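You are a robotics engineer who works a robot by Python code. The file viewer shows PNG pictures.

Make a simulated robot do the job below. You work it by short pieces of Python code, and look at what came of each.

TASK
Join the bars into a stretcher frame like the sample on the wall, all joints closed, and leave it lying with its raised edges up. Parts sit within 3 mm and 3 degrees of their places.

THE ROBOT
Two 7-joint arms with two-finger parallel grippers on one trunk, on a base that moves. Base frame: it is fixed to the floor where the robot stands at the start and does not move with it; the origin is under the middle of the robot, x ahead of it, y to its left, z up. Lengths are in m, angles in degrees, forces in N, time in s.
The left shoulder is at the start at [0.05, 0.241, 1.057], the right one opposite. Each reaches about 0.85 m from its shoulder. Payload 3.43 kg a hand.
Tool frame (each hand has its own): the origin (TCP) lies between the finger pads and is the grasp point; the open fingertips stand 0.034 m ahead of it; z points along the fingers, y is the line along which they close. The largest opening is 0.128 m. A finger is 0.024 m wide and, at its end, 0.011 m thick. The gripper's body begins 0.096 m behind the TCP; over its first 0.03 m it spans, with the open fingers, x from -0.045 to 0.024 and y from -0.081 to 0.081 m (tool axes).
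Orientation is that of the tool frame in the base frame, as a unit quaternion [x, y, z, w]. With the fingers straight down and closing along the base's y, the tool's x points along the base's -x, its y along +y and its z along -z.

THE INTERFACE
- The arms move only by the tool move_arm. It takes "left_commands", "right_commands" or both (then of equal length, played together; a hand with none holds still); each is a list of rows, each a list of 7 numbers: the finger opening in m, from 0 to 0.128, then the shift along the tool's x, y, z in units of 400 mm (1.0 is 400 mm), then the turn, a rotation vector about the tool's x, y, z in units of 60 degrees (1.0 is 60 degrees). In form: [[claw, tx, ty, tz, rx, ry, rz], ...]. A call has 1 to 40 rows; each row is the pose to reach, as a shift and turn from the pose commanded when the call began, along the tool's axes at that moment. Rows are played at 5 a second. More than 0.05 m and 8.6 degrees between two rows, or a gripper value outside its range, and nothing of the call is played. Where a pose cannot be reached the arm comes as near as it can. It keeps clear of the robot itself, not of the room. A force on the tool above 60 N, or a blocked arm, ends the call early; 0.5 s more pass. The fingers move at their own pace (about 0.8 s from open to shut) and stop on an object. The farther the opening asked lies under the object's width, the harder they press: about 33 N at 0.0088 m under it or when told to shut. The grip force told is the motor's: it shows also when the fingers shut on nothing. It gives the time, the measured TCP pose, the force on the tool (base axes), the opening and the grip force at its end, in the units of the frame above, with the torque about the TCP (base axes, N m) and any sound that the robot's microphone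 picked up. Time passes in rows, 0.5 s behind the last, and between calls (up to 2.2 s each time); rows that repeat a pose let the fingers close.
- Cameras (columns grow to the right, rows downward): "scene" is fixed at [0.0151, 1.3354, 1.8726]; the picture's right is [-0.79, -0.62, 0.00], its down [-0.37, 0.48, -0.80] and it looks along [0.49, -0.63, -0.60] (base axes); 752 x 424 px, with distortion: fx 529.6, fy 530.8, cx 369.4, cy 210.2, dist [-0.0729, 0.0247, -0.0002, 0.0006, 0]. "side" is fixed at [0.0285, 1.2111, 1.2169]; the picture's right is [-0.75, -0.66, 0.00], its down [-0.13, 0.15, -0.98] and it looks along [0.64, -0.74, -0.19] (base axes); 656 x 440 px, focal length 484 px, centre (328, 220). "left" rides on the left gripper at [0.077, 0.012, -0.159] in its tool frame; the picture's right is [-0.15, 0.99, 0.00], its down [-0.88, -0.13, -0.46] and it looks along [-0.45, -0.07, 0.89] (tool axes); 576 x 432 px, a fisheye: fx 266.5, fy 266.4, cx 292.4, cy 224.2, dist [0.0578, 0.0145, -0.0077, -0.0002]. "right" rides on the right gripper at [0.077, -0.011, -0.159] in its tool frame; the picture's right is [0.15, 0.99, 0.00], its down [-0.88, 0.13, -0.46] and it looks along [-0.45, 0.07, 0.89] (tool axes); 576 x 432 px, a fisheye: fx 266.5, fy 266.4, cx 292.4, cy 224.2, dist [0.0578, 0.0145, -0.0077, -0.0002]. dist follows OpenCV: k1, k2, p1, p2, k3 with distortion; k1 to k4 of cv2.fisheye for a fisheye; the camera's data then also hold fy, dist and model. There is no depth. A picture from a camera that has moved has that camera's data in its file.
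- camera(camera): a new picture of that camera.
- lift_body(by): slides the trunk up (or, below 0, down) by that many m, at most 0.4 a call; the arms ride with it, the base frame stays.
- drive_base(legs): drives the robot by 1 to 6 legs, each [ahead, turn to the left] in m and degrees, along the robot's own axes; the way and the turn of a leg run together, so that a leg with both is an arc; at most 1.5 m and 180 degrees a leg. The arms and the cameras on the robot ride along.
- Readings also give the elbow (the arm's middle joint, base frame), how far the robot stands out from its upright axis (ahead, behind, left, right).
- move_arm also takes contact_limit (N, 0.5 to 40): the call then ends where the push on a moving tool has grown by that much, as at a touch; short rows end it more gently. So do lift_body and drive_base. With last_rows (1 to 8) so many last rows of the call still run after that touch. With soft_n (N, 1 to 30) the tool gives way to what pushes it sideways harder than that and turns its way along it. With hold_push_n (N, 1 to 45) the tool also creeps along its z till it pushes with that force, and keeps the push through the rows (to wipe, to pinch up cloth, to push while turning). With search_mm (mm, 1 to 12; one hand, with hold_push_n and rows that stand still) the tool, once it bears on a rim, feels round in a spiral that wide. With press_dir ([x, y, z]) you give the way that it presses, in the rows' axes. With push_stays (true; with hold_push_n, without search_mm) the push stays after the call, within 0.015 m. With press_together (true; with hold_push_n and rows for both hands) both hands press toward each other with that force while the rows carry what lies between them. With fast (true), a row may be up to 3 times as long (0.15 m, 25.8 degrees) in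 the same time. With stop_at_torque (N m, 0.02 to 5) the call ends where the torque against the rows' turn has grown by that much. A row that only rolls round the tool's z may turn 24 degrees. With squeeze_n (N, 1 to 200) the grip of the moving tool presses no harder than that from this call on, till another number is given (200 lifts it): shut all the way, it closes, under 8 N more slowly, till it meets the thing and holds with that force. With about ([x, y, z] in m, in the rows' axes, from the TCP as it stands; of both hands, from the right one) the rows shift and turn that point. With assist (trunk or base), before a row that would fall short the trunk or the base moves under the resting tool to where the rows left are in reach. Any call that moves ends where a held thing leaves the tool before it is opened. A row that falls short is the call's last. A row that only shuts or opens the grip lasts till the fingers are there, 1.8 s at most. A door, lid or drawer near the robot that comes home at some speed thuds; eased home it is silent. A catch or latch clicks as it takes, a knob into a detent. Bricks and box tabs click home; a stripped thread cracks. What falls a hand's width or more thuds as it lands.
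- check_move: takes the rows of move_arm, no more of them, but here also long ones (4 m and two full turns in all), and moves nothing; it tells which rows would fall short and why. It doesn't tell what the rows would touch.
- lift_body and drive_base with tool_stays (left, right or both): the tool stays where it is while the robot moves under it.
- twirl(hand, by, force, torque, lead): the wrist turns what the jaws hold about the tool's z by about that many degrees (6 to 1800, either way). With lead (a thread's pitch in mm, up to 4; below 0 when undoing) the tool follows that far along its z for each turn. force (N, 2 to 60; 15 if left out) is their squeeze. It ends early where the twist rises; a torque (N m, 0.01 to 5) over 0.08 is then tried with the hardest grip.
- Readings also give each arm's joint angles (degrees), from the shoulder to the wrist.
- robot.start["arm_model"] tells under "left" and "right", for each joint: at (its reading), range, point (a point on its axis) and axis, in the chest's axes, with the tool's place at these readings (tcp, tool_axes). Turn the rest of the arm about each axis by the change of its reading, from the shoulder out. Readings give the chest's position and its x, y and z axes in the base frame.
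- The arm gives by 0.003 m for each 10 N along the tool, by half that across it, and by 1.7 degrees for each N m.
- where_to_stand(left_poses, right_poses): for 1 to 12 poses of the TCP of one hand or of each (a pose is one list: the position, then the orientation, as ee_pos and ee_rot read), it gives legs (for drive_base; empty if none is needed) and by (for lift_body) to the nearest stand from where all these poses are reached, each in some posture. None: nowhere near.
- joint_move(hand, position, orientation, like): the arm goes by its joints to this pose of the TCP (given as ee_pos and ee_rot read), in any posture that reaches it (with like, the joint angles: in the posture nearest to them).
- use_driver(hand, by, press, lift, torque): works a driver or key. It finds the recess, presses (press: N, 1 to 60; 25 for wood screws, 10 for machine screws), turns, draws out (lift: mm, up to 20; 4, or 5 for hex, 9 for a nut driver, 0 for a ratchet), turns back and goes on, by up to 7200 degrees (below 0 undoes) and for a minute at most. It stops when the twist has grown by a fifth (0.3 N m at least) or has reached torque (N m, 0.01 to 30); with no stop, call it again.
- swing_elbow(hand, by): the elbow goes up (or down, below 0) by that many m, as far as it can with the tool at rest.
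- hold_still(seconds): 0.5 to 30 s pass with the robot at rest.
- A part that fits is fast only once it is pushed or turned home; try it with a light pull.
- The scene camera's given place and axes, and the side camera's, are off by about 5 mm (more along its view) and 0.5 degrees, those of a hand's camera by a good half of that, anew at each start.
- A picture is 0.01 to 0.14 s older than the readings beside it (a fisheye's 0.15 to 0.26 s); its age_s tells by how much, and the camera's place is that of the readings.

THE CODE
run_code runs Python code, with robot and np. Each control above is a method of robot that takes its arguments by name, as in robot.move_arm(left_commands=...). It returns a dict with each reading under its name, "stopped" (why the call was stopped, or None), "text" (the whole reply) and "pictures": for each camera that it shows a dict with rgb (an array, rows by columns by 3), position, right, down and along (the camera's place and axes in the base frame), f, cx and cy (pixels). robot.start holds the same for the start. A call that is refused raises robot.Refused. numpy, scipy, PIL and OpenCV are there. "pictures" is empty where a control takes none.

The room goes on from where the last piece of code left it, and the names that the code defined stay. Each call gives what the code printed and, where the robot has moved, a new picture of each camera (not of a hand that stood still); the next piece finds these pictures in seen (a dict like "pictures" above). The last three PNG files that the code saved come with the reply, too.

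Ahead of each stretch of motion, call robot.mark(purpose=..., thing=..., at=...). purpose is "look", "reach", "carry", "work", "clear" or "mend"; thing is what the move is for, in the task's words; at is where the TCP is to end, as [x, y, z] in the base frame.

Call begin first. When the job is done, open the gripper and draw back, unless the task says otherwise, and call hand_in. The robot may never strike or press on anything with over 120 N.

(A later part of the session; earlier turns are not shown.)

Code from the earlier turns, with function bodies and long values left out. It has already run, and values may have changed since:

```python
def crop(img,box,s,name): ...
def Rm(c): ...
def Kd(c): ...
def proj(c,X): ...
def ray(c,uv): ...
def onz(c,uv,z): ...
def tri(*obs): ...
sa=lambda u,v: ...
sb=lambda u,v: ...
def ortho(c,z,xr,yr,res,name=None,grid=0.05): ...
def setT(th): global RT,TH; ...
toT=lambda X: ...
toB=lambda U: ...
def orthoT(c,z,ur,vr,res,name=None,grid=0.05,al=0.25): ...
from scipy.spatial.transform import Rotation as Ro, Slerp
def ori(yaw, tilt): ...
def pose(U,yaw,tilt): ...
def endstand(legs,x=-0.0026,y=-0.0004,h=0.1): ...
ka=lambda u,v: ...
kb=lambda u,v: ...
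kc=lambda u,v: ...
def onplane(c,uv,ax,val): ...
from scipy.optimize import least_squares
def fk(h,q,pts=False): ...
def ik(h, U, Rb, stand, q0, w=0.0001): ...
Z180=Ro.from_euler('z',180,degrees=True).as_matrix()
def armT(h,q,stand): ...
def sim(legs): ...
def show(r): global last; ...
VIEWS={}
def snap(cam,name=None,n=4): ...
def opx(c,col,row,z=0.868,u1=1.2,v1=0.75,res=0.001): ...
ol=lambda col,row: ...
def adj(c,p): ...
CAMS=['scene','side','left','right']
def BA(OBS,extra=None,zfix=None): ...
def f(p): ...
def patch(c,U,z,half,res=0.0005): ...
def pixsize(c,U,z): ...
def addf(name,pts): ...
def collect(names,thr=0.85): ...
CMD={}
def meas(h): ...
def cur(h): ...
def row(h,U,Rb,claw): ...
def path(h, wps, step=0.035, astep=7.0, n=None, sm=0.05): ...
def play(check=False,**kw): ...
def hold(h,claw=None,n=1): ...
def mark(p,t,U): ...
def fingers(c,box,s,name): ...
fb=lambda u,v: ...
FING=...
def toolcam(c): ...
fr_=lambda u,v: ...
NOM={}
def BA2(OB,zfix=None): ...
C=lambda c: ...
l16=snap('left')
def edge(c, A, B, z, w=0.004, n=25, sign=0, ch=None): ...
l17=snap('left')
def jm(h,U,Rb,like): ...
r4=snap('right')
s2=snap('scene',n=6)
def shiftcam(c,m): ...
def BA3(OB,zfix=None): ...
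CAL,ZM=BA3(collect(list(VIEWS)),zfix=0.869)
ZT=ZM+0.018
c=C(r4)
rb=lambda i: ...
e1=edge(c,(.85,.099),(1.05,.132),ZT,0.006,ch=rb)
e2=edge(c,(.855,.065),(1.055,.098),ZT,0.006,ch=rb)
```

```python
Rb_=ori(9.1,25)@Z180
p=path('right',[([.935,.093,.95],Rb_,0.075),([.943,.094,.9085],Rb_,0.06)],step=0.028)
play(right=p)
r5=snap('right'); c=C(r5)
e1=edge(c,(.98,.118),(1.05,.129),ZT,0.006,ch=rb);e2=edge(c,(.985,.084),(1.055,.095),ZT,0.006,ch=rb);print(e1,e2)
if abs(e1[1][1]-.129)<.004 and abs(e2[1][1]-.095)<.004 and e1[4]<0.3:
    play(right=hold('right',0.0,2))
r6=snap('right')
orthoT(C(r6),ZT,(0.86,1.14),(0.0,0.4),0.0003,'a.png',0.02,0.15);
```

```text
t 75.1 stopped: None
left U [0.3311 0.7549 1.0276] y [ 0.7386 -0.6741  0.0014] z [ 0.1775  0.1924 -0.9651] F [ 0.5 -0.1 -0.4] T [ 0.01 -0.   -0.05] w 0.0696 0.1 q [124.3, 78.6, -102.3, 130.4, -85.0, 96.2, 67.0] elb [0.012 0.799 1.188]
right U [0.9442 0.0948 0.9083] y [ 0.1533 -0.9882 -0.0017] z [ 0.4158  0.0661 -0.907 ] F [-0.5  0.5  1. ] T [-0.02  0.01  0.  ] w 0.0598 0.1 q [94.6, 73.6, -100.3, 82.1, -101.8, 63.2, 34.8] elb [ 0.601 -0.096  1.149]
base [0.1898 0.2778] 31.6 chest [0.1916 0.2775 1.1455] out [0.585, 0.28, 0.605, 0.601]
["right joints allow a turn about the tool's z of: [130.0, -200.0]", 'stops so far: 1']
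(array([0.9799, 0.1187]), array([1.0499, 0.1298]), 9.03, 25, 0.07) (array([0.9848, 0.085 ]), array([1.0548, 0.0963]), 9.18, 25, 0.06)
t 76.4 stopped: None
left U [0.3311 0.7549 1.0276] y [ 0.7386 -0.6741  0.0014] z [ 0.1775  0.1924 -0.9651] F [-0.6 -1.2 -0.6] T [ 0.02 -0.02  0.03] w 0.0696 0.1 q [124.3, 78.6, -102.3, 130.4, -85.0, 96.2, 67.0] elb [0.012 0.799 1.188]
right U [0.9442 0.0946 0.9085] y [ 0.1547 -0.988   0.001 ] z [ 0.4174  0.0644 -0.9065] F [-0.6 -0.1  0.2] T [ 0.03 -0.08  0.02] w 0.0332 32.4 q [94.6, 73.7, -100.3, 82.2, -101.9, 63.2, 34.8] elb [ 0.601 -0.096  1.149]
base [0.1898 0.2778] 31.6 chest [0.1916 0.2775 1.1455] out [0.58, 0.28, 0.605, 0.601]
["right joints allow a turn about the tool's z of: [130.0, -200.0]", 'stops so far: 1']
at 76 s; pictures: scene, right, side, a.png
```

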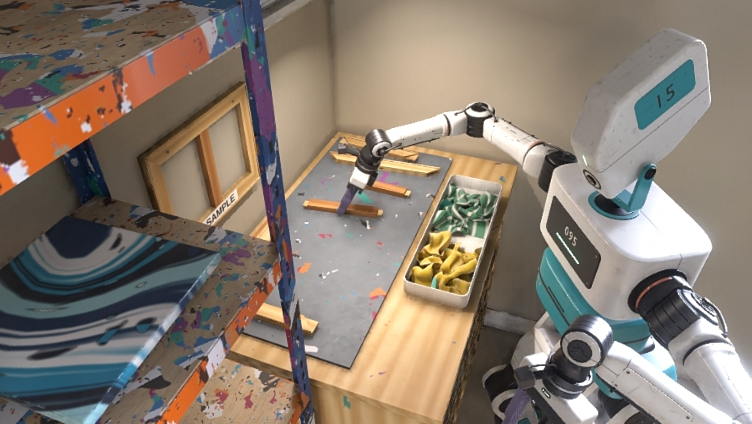

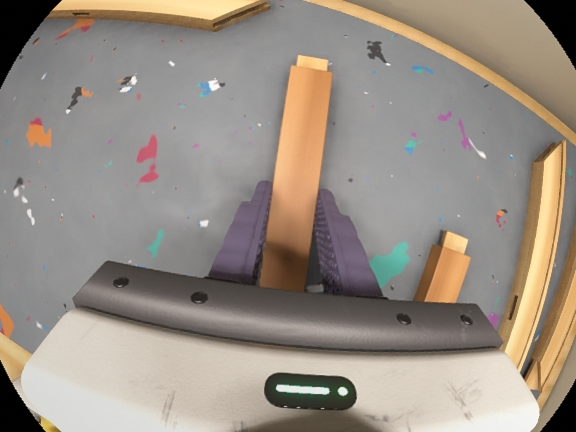

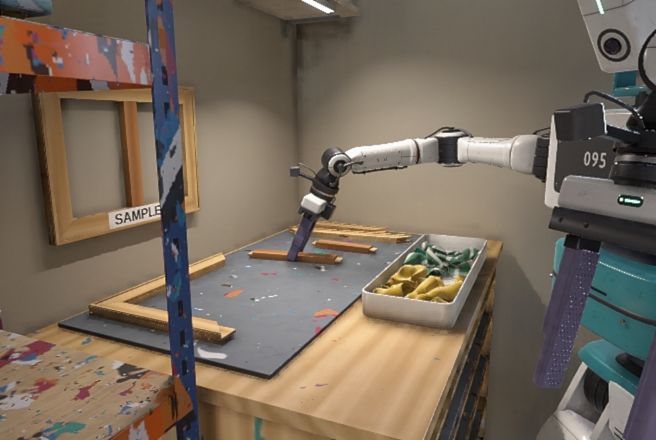

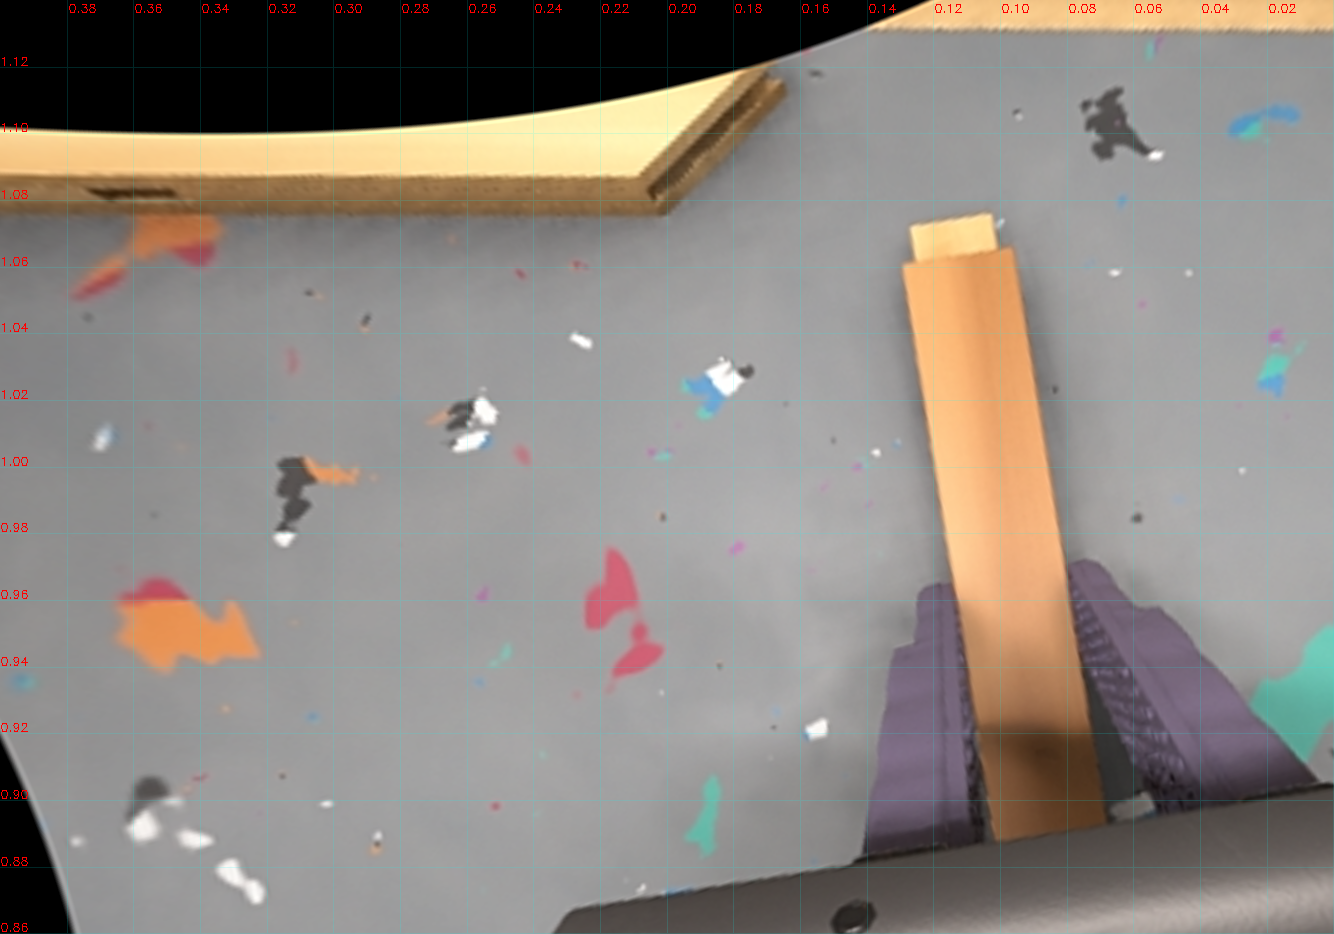

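```python
Rj=ori(-0.3,25)@Z180
mark('carry','cross brace',[.966,.369,.9085])
p=path('right',[([.938,.11,.93],Rb_,None),([.932,.35,.93],Rj,None),([.943,.3685,.9092],Rj,None)],step=0.03)
play(True,right=p+[(np.array([.972,.3685,.9085]),Rj,0)])
play(right=p)
r7=snap('right')
orthoT(C(r7),ZM+0.012,(1.0,1.12),(0.29,0.45),0.00015,'a.png',0.01,0.15)
orthoT(C(r7),ZT,(0.86,1.14),(0.15,0.6),0.00033,'b.png',0.02,0.15);
```

```text
13 every row is in reach
t 79.3 stopped: None
left U [0.3311 0.7548 1.0277] y [ 0.7386 -0.6741  0.0014] z [ 0.1775  0.1924 -0.9651] F [0.1 0.9 0.3] T [ 0.    0.   -0.01] w 0.0696 0.1 q [124.3, 78.6, -102.3, 130.4, -85.0, 96.2, 67.0] elb [0.012 0.799 1.188]
right U [0.943  0.3696 0.9081] y [-0.0007 -1.     -0.0002] z [ 0.4224 -0.0001 -0.9064] F [ 0.5  0.  -1.4] T [0.01 0.01 0.01] w 0.0332 33.1 q [91.6, 29.8, -98.6, 57.1, -106.8, 71.8, 63.1] elb [0.668 0.125 1.148]
base [0.1898 0.2778] 31.6 chest [0.1917 0.2775 1.1455] out [0.725, 0.28, 0.605, 0.442]
["right joints allow a turn about the tool's z of: [110.0, -230.0]", 'stops so far: 1']
at 79 s; pictures: scene, right, side, a.png, b.png
```

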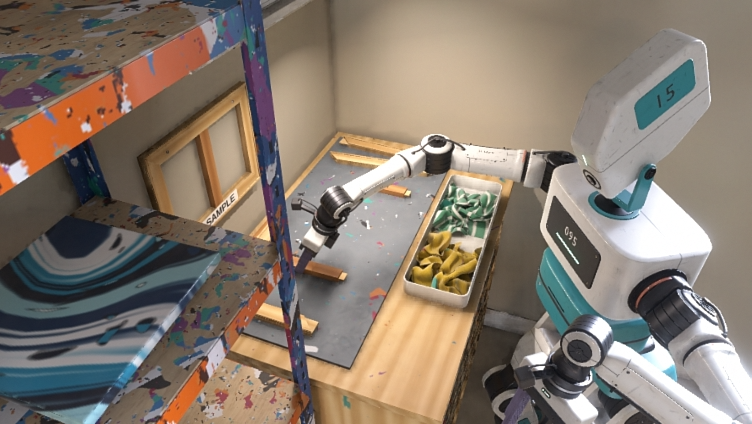

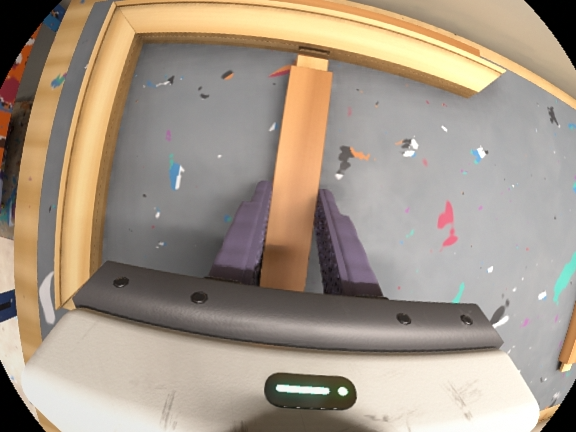

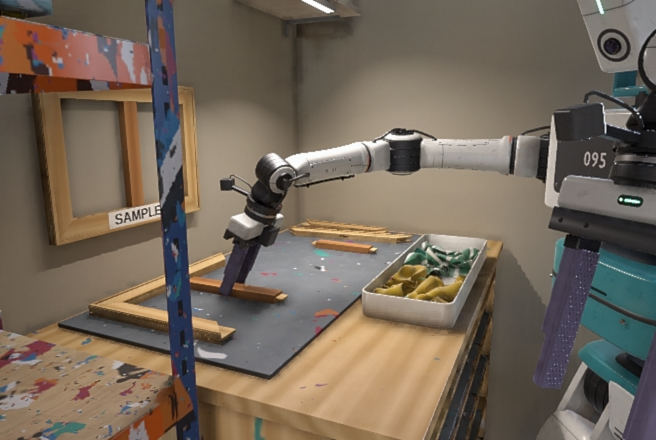

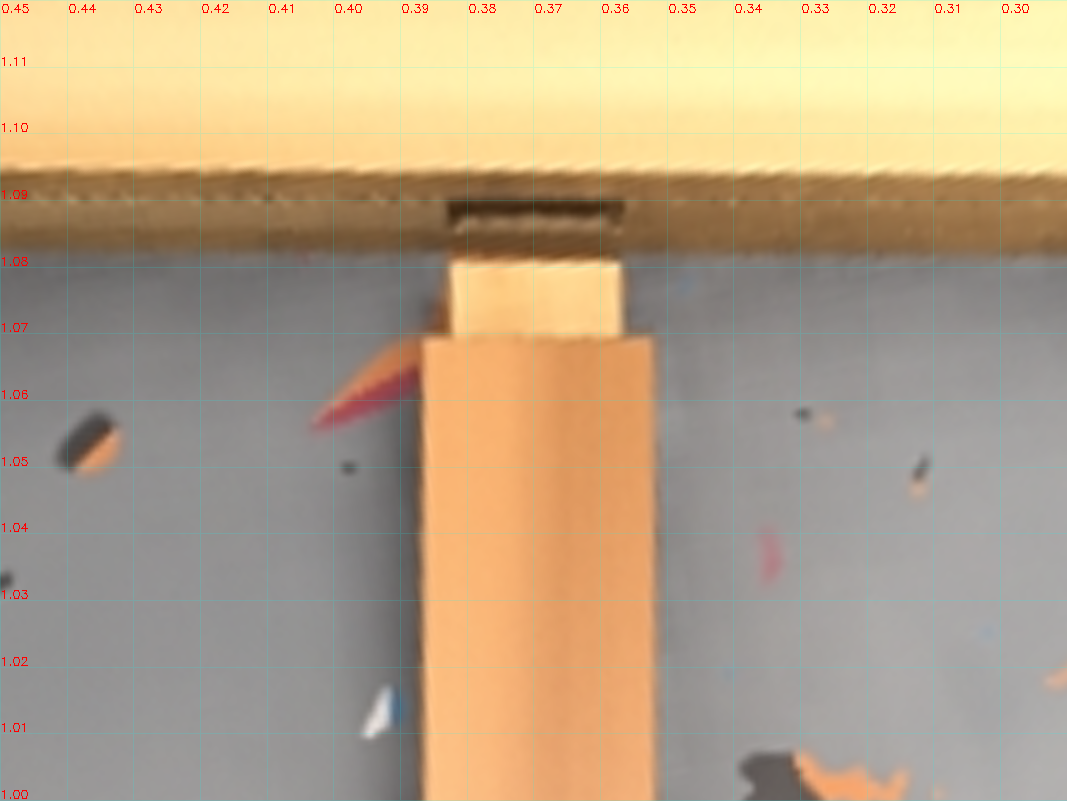

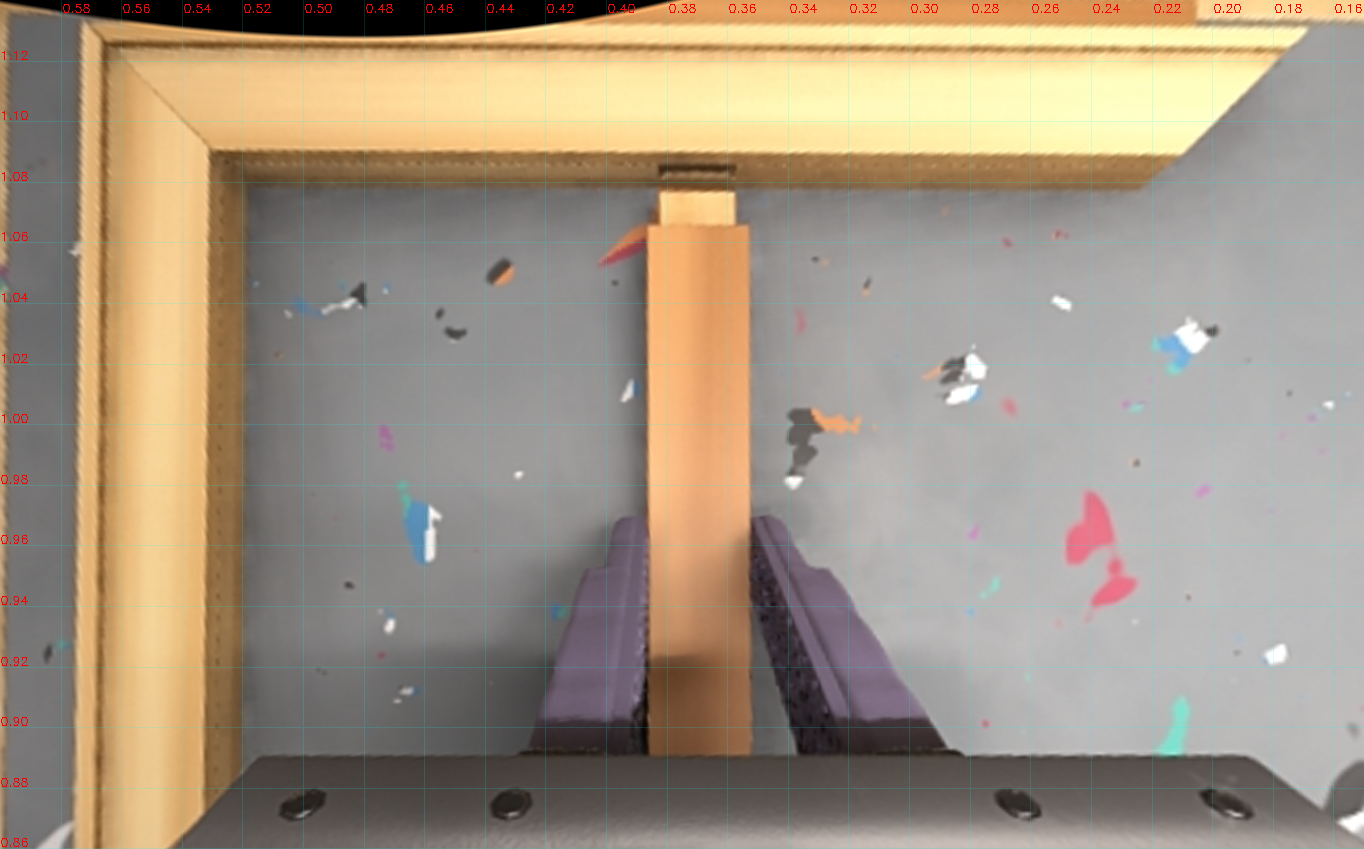

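```python
c=C(r7)
print('L1',edge(c,(1.089,.22),(1.09,.52),ZT,0.003)); print('B',edge(c,(.975,.3865),(1.06,.3865),ZT),edge(c,(.975,.353),(1.06,.353),ZT,ch=rb)); print('S1',edge(c,(.88,.533),(1.08,.531),ZT,0.003))
Rj=ori(-0.65,25)@Z180
mark('work','cross brace',[.967,.369,.9085])
p=[(np.array([u,.3694,.9084]),Rj,0) for u in [.9455,.948,.951,.954,.958,.962,.965,.967,.968,.968]]
play(right=p,contact_limit=5)
r8=snap('right'); c=C(r8)
orthoT(c,ZT,(0.86,1.14),(0.15,0.6),0.00033,'b.png',0.02,0.15);
print('L1',edge(c,(1.089,.22),(1.09,.52),ZT,0.003)); print('B',edge(c,(.995,.3865),(1.075,.3865),ZT),edge(c,(.995,.353),(1.075,.353),ZT,ch=rb)); print('S1',edge(c,(.905,.533),(1.08,.531),ZT,0.003))
```

```text
L1 (array([1.089, 0.22 ]), array([1.0906, 0.52  ]), 89.7, 25, 0.14)
B (array([0.975 , 0.3862]), array([1.06  , 0.3864]), 0.17, 25, 0.1) (array([0.975 , 0.3524]), array([1.06  , 0.3527]), 0.25, 25, 0.05)
S1 (array([0.88  , 0.5329]), array([1.08  , 0.5312]), -0.49, 24, 0.13)
t 81.4 stopped: None
left U [0.3309 0.7548 1.0277] y [ 0.7386 -0.6741  0.0014] z [ 0.1775  0.1924 -0.9651] F [ 0.8 -0.1 -0.2] T [-0.02  0.04  0.  ] w 0.0696 0.0 q [124.3, 78.6, -102.3, 130.4, -85.0, 96.2, 67.0] elb [0.012 0.799 1.188]
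right U [0.9669 0.3688 0.9085] y [-0.0104 -0.9999 -0.0023] z [ 0.4226 -0.0023 -0.9063] F [-2.3 -0.6 -0.6] T [-0.01  0.   -0.03] w 0.0332 33.0 q [90.6, 25.7, -97.6, 46.3, -105.3, 70.4, 56.8] elb [0.666 0.147 1.145]
base [0.1898 0.2778] 31.6 chest [0.1915 0.2775 1.1455] out [0.745, 0.28, 0.605, 0.419]
["right joints allow a turn about the tool's z of: [120.0, -230.0]", 'stops so far: 1']
L1 (array([1.0883, 0.22  ]), array([1.0899, 0.52  ]), 89.69, 24, 0.15)
B (array([0.995 , 0.3859]), array([1.075 , 0.3855]), -0.26, 25, 0.08) (array([0.995, 0.352]), array([1.075 , 0.3517]), -0.24, 25, 0.08)
S1 (array([0.905 , 0.5323]), array([1.08  , 0.5308]), -0.5, 25, 0.13)
at 81 s; pictures: scene, right, side, b.png
```

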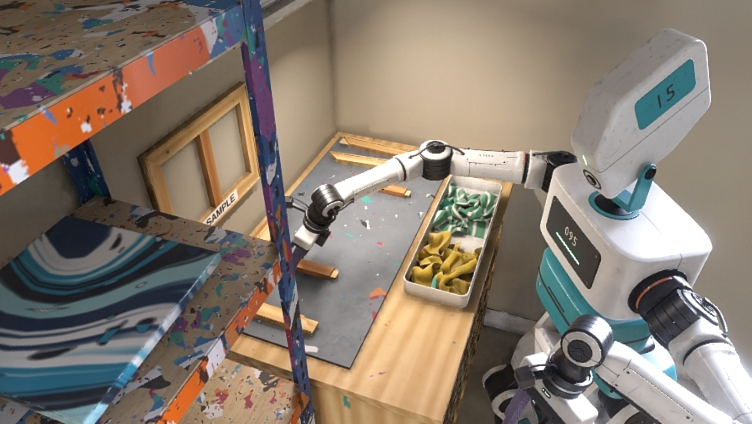

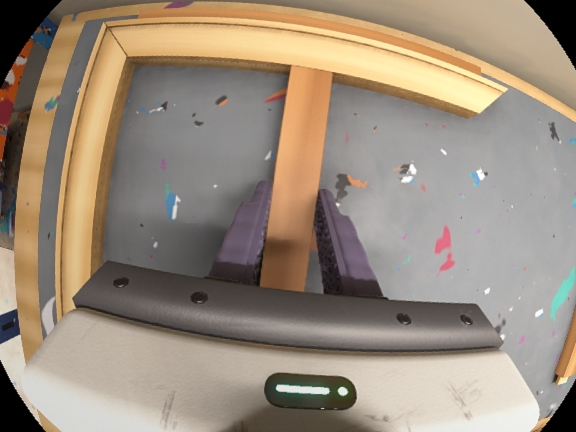

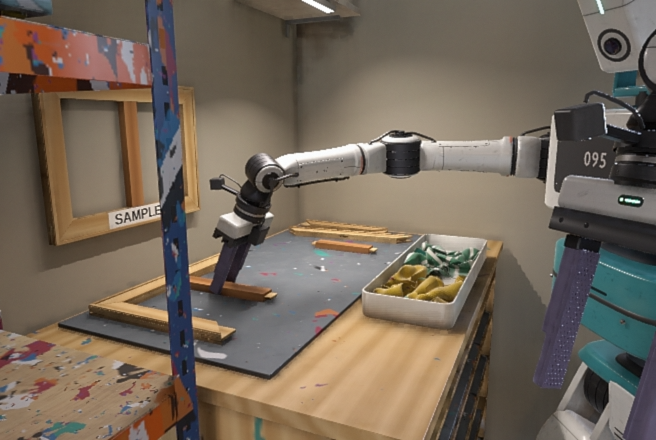

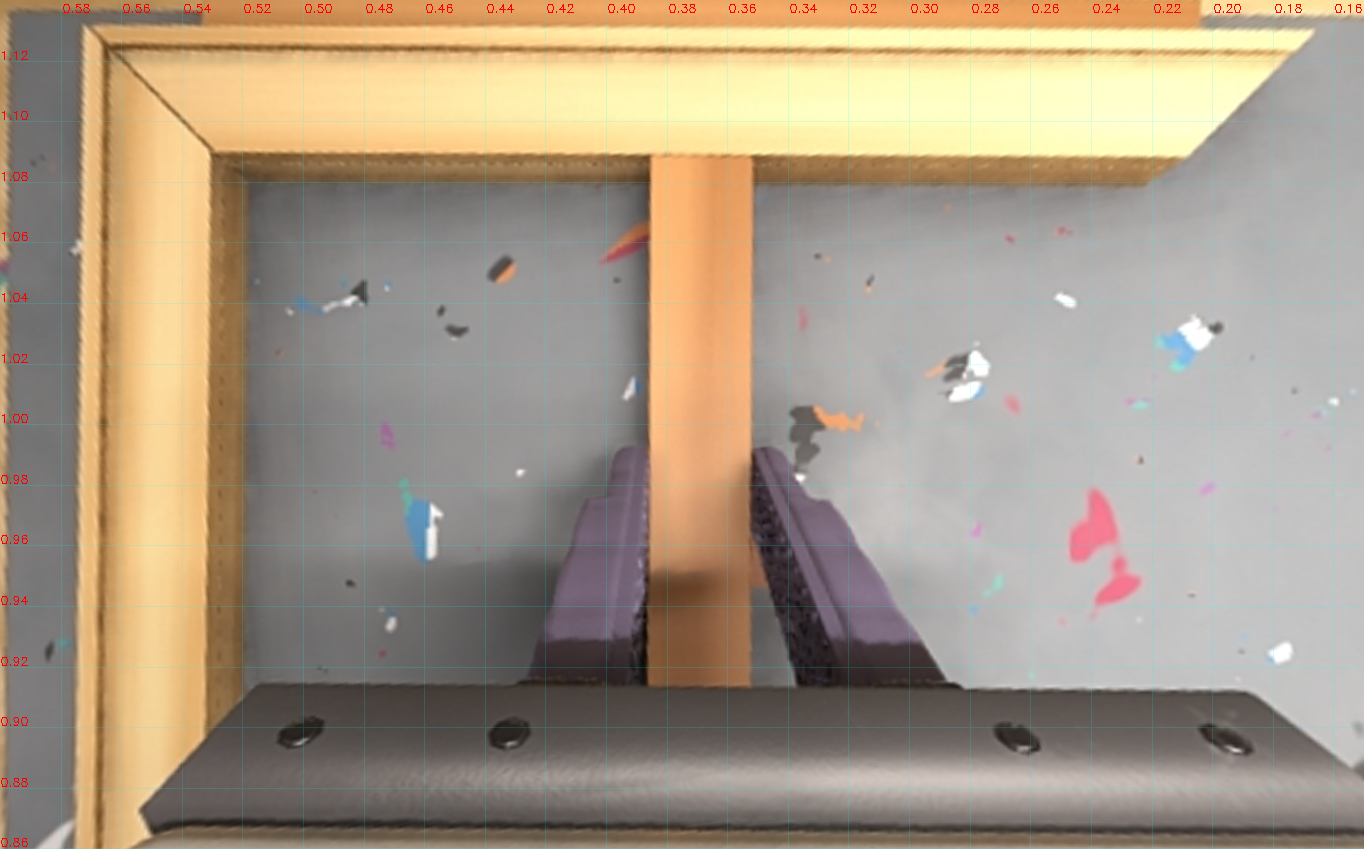

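```python
U0=CMD['right'][0]-[0.0007,0,0]
mark('clear','cross brace',U0+[-.015,0,.045])
play(right=[(U0,Rj,0.056)]*2)
mark('reach','second short bar',[.945,-.268,.9085])
Rs2=ori(-3.5,33)@Z180
p=path('right',[(U0+[-.012,0,.045],Rj,0.06),([.92,.05,.985],ori(-2,29)@Z180,0.064),([.935,-.25,.96],Rs2,0.064)],step=0.04,sm=0.02)
play(True,right=p+[(np.array([.945,-.27,.9085]),Rs2,0.064)])
play(right=p)
r9=snap('right'); c=C(r9)
orthoT(c,ZT,(0.82,1.18),(-0.42,-0.1),0.00033,'a.png',0.02,0.15);
print(edge(c,(.99,-.251),(1.08,-.257),ZT,0.006,ch=rb),edge(c,(.99,-.291),(1.08,-.297),ZT+.003,0.006))
print('table edge',edge(c,(1.02,-.365),(1.15,-.365),ZM-.006,0.012,ch=rb))
s=snap('scene',n=4); crop(s['rgb'],(310,30,510,200),6,'b.png')
```

```text
t 82.6 stopped: None
left U [0.331  0.7548 1.0276] y [ 0.7386 -0.6741  0.0014] z [ 0.1775  0.1924 -0.9651] F [-0.2  0.1  0.1] T [-0.03 -0.    0.04] w 0.0696 0.0 q [124.3, 78.6, -102.3, 130.4, -85.0, 96.2, 67.0] elb [0.012 0.799 1.188]
right U [0.9673 0.3687 0.9089] y [-0.0104 -0.9999 -0.0023] z [ 0.4226 -0.0023 -0.9063] F [ 1.4 -0.5 -0.2] T [-0.01 -0.01 -0.02] w 0.0561 0.0 q [90.6, 25.7, -97.6, 46.2, -105.3, 70.4, 56.7] elb [0.666 0.147 1.145]
base [0.1898 0.2778] 31.6 chest [0.1916 0.2775 1.1455] out [0.752, 0.28, 0.605, 0.419]
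["right joints allow a turn about the tool's z of: [120.0, -230.0]", 'stops so far: 1']
20 every row is in reach
t 86.8 stopped: None
left U [0.331  0.7548 1.0275] y [ 0.7386 -0.6741  0.0014] z [ 0.1775  0.1924 -0.9651] F [ 0.2 -0.2 -0.8] T [-0.02  0.03  0.  ] w 0.0696 0.1 q [124.4, 78.6, -102.2, 130.3, -84.9, 96.3, 66.9] elb [0.009 0.801 1.188]
right U [ 0.9359 -0.2501  0.9586] y [-0.0576 -0.9983 -0.0026] z [ 0.5425 -0.0291 -0.8395] F [ 1.2  0.1 -0.4] T [ 0.02  0.02 -0.02] w 0.0632 0.0 q [104.7, 95.4, -99.1, 54.3, -90.3, 60.9, -7.1] elb [ 0.515 -0.173  1.14 ]
base [0.1898 0.2778] 31.6 chest [0.1919 0.2763 1.1452] out [0.419, 0.28, 0.605, 0.888]
["right joints allow a turn about the tool's z of: [170.0, -160.0]", 'stops so far: 1']
(array([ 0.9896, -0.2564]), array([ 1.0796, -0.2624]), -3.8, 25, 0.05) (array([ 0.9899, -0.2925]), array([ 1.0799, -0.2986]), -3.84, 24, 0.21)
table edge (array([ 1.02  , -0.3717]), array([ 1.15  , -0.3719]), -0.05, 24, 0.29)
at 87 s; pictures: scene, right, side, a.png, b.png
```

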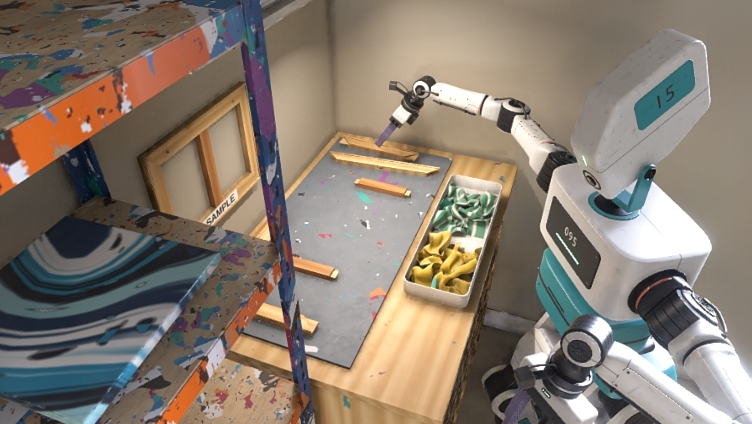

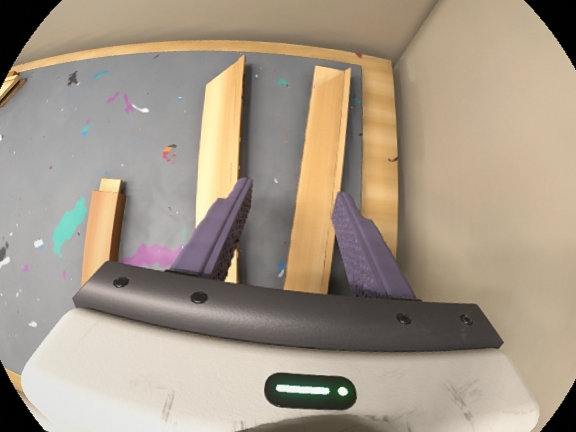

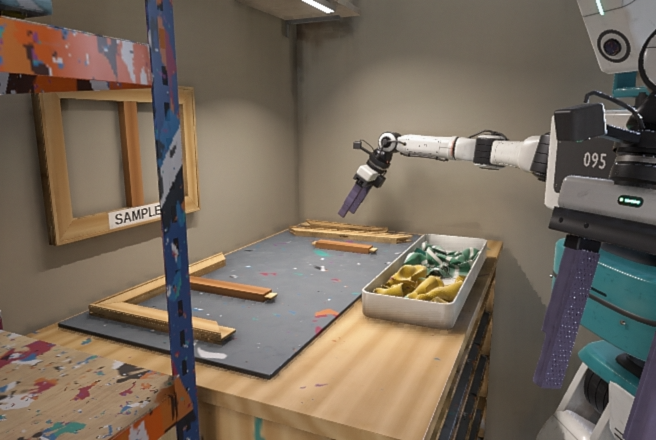

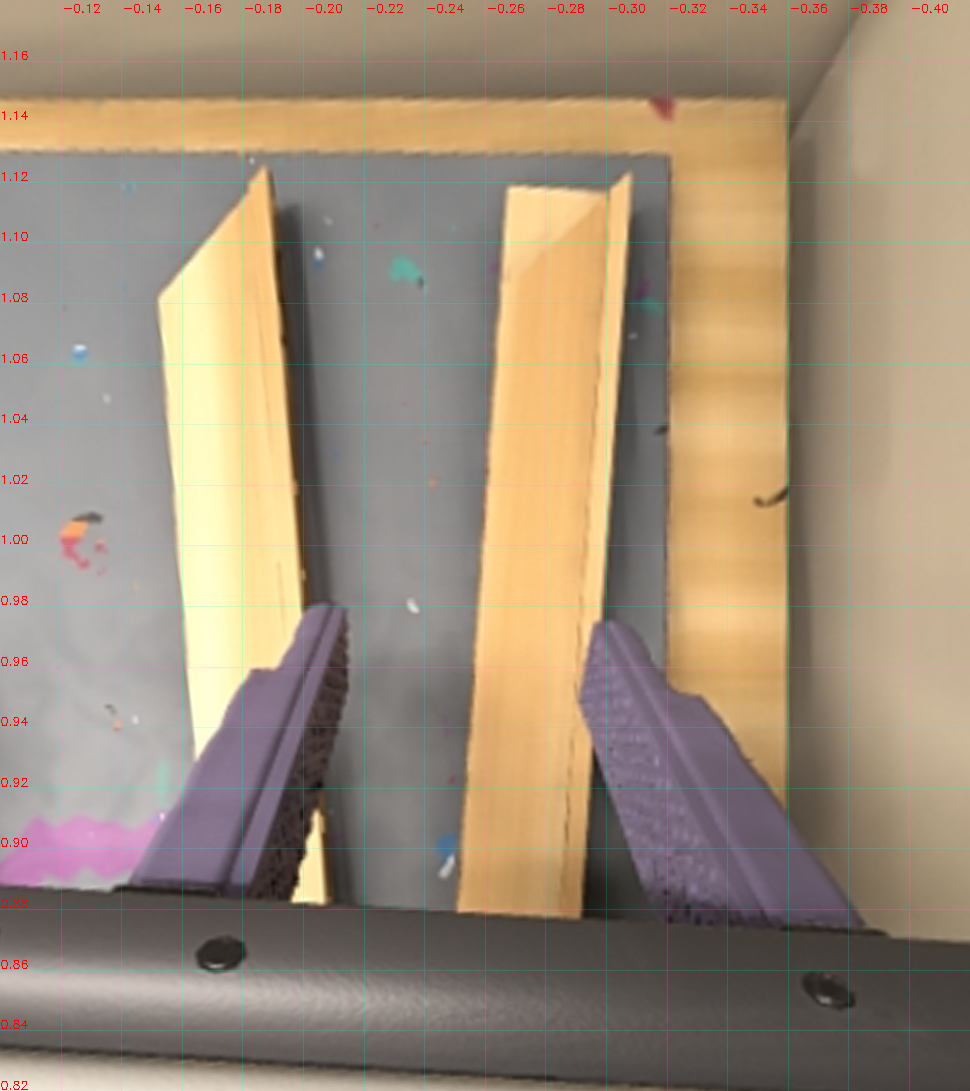

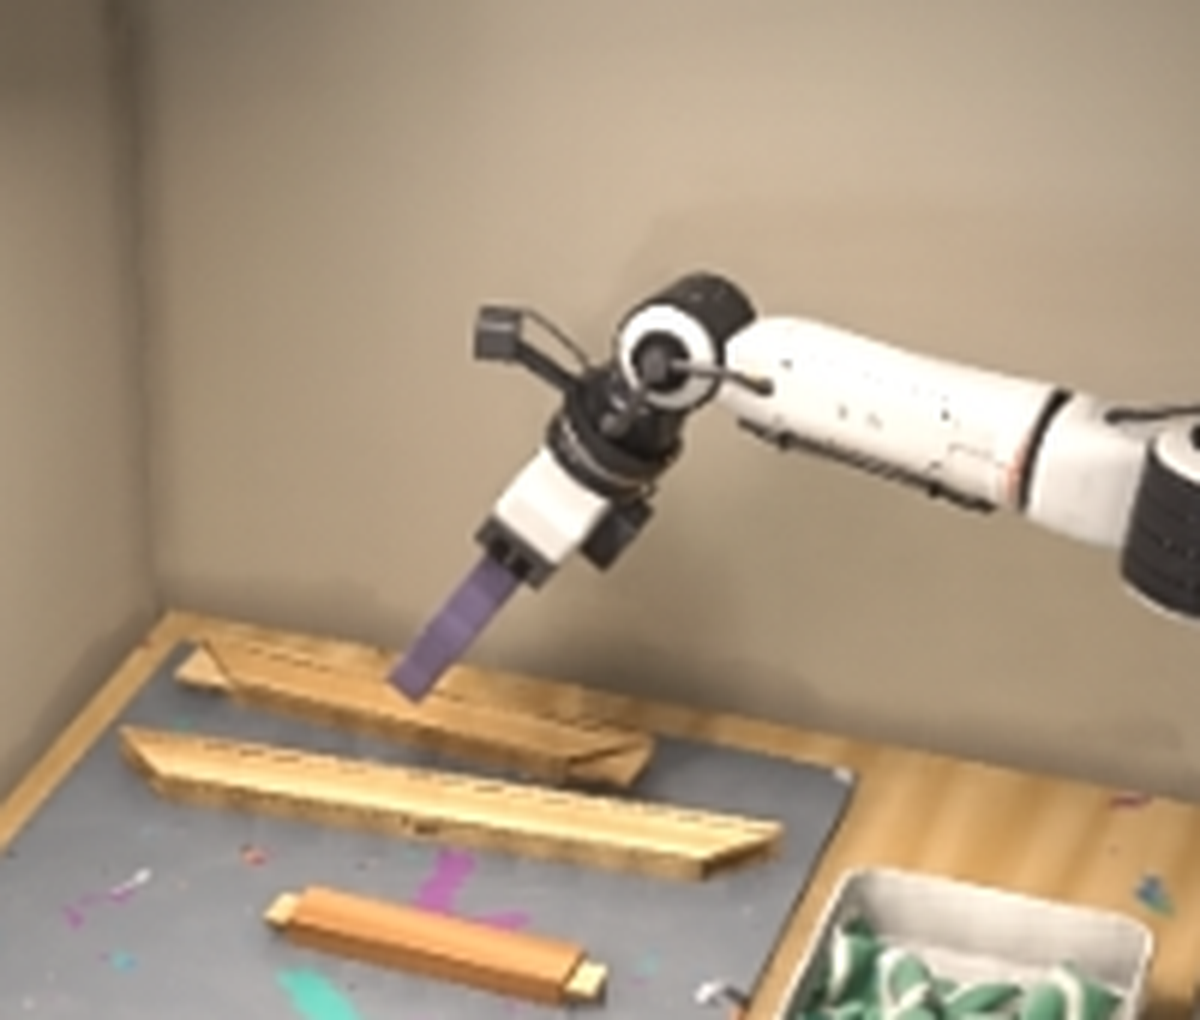

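```python
Rs2=ori(-4.05,33)@Z180
p=path('right',[([.943,-.2725,.94],Rs2,0.064),([.946,-.2738,.9088],Rs2,0.064)],step=0.02)
play(right=p)
r10=snap('right'); c=C(r10)
e1=edge(c,(.99,-.2564),(1.08,-.2624),ZT,0.005,ch=rb); print(e1)
if abs(e1[1][1]+.2624)<.003 and e1[4]<0.3 and not last['stopped']:
    play(right=hold('right',0.0,2))
r11=snap('right')
orthoT(C(r11),ZT,(0.86,1.16),(-0.40,-0.1),0.0003,'a.png',0.02,0.15);
```

```text
t 88.3 stopped: None
left U [0.3312 0.7549 1.0276] y [ 0.7386 -0.6741  0.0014] z [ 0.1775  0.1924 -0.9651] F [ 0.5 -0.6  0.6] T [-0.02  0.01  0.01] w 0.0696 0.0 q [124.4, 78.5, -102.2, 130.3, -84.9, 96.3, 66.9] elb [0.009 0.801 1.188]
right U [ 0.9449 -0.2727  0.9086] y [-0.0666 -0.9978 -0.0009] z [ 0.5431 -0.0355 -0.8389] F [-0.9  0.1  0.1] T [0.01 0.03 0.  ] w 0.0632 0.1 q [96.5, 89.7, -107.5, 41.3, -72.2, 51.0, -17.5] elb [ 0.54  -0.158  1.143]
base [0.1898 0.2778] 31.6 chest [0.1919 0.2763 1.1452] out [0.419, 0.28, 0.605, 0.914]
["right joints allow a turn about the tool's z of: [190.0, -150.0]", 'stops so far: 1']
(array([ 0.9903, -0.252 ]), array([ 1.0803, -0.258 ]), -3.82, 25, 0.02)
at 88 s; pictures: scene, right, side, a.png
```

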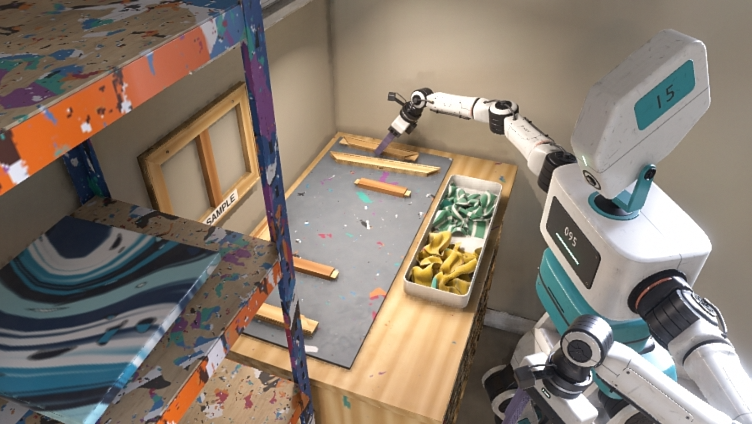

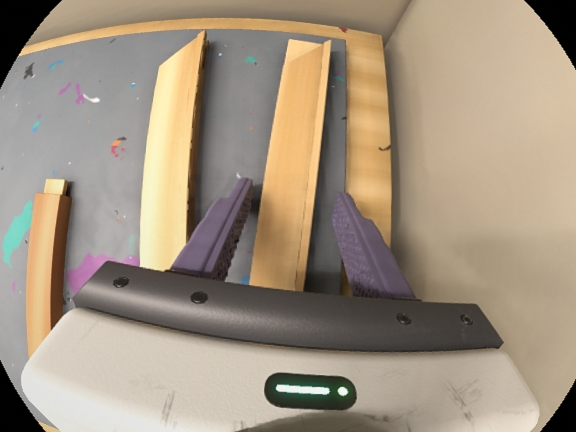

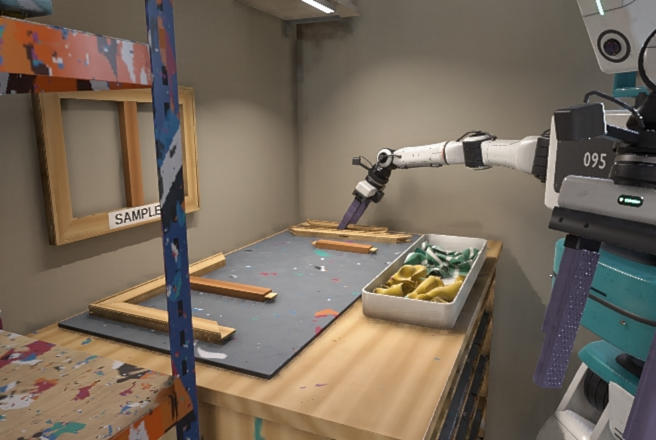

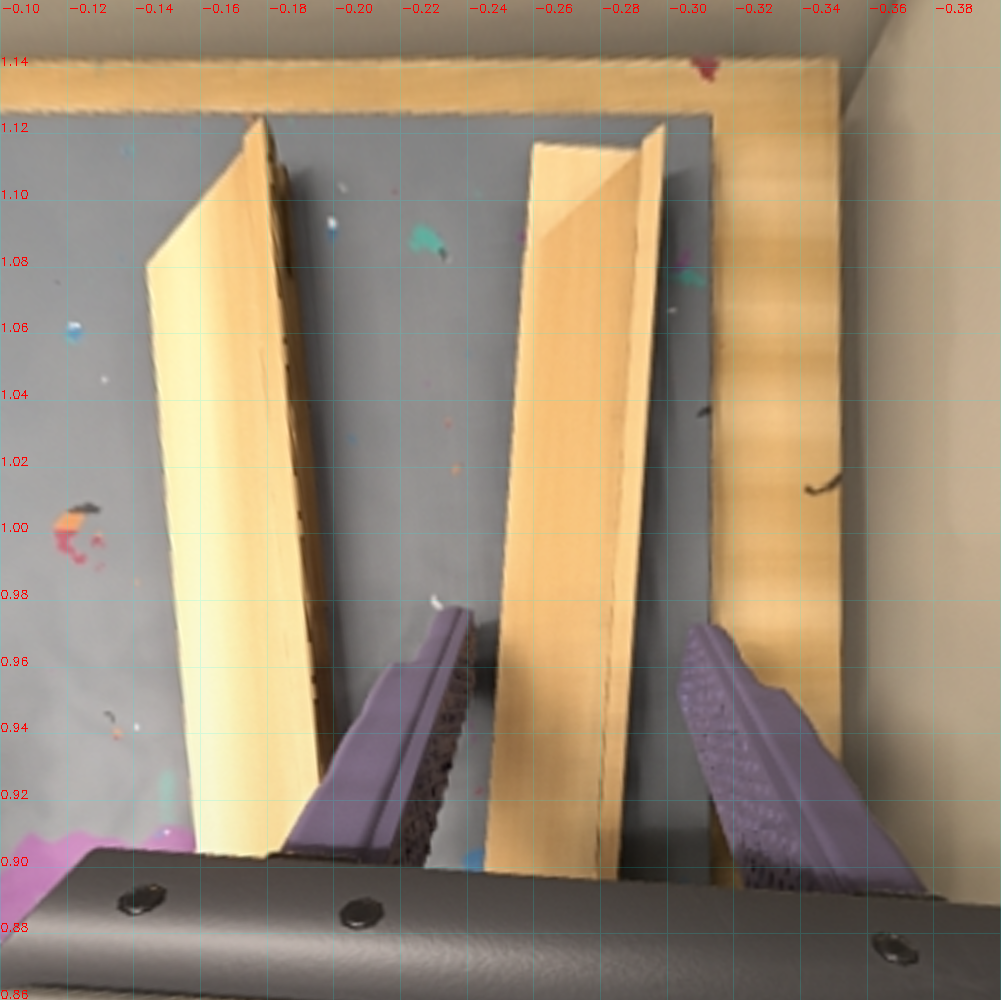

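```python
U0=np.array([.9463,-.2700,.9088])
play(right=[(U0,Rs2,0.05)]+[(U0,Rs2,0.0)]*2)
r11=snap('right'); c=C(r11)
print(edge(c,(.99,-.252),(1.08,-.258),ZT,0.005,ch=rb))
orthoT(c,ZT,(0.86,1.16),(-0.40,-0.1),0.0003,'a.png',0.02,0.15);
Rk=ori(-0.3,33)@Z180
if 0.037<last['right_width']<0.042:
    mark('carry','second short bar',[.951,.187,.9088])
    p=path('right',[([.94,-.265,.945],Rs2,None),([.915,-.10,.955],ori(-2.5,33)@Z180,None),([.895,.165,.935],Rk,None),([.902,.1865,.9095],Rk,None)],step=0.033,sm=0.02)
    play(right=p)
    r12=snap('right'); c=C(r12)
    orthoT(c,ZT,(0.86,1.14),(0.1,0.56),0.00033,'b.png',0.02,0.15)
    orthoT(c,ZM+0.012,(1.0,1.14),(0.14,0.28),0.00015,'c.png',0.01,0.15)
```

```text
t 89.3 stopped: None
left U [0.3311 0.7549 1.0276] y [ 0.7386 -0.6741  0.0014] z [ 0.1775  0.1924 -0.9651] F [ 0.8 -0.   0.3] T [0.01 0.01 0.  ] w 0.0696 0.0 q [124.4, 78.5, -102.2, 130.3, -84.9, 96.3, 66.9] elb [0.009 0.801 1.188]
right U [ 0.9459 -0.27    0.9074] y [-0.0666 -0.9978 -0.0009] z [ 0.5431 -0.0355 -0.8389] F [-0.2 -0.1  1.1] T [-0.03  0.04  0.04] w 0.04 33.3 q [96.6, 90.0, -107.2, 42.6, -73.3, 50.9, -16.2] elb [ 0.537 -0.155  1.14 ]
base [0.1898 0.2778] 31.6 chest [0.1918 0.2763 1.1452] out [0.419, 0.28, 0.605, 0.901]
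["right joints allow a turn about the tool's z of: [180.0, -150.0]", 'stops so far: 1']
(array([ 0.99  , -0.2524]), array([ 1.08  , -0.2582]), -3.72, 25, 0.07)
t 93.4 stopped: None
left U [0.3311 0.7548 1.0276] y [ 0.7386 -0.6741  0.0014] z [ 0.1775  0.1924 -0.9651] F [ 0.5  0.  -1.3] T [-0.01  0.02 -0.02] w 0.0696 0.1 q [125.9, 78.5, -103.9, 130.3, -84.8, 95.9, 66.9] elb [0.012 0.801 1.19 ]
right U [0.9016 0.1873 0.9094] y [-0.0037 -1.     -0.0073] z [ 0.5454  0.0041 -0.8382] F [-0.6  0.7 -0.7] T [ 0.    0.   -0.03] w 0.04 33.4 q [94.4, 67.7, -102.5, 99.8, -121.3, 68.4, 72.2] elb [ 0.619 -0.076  1.152]
base [0.1898 0.2778] 31.6 chest [0.1913 0.2762 1.1457] out [0.599, 0.28, 0.605, 0.584]
["right joints allow a turn about the tool's z of: [100.0, -250.0]", 'stops so far: 1']
at 93 s; pictures: scene, right, side, a.png, b.png, c.png
```

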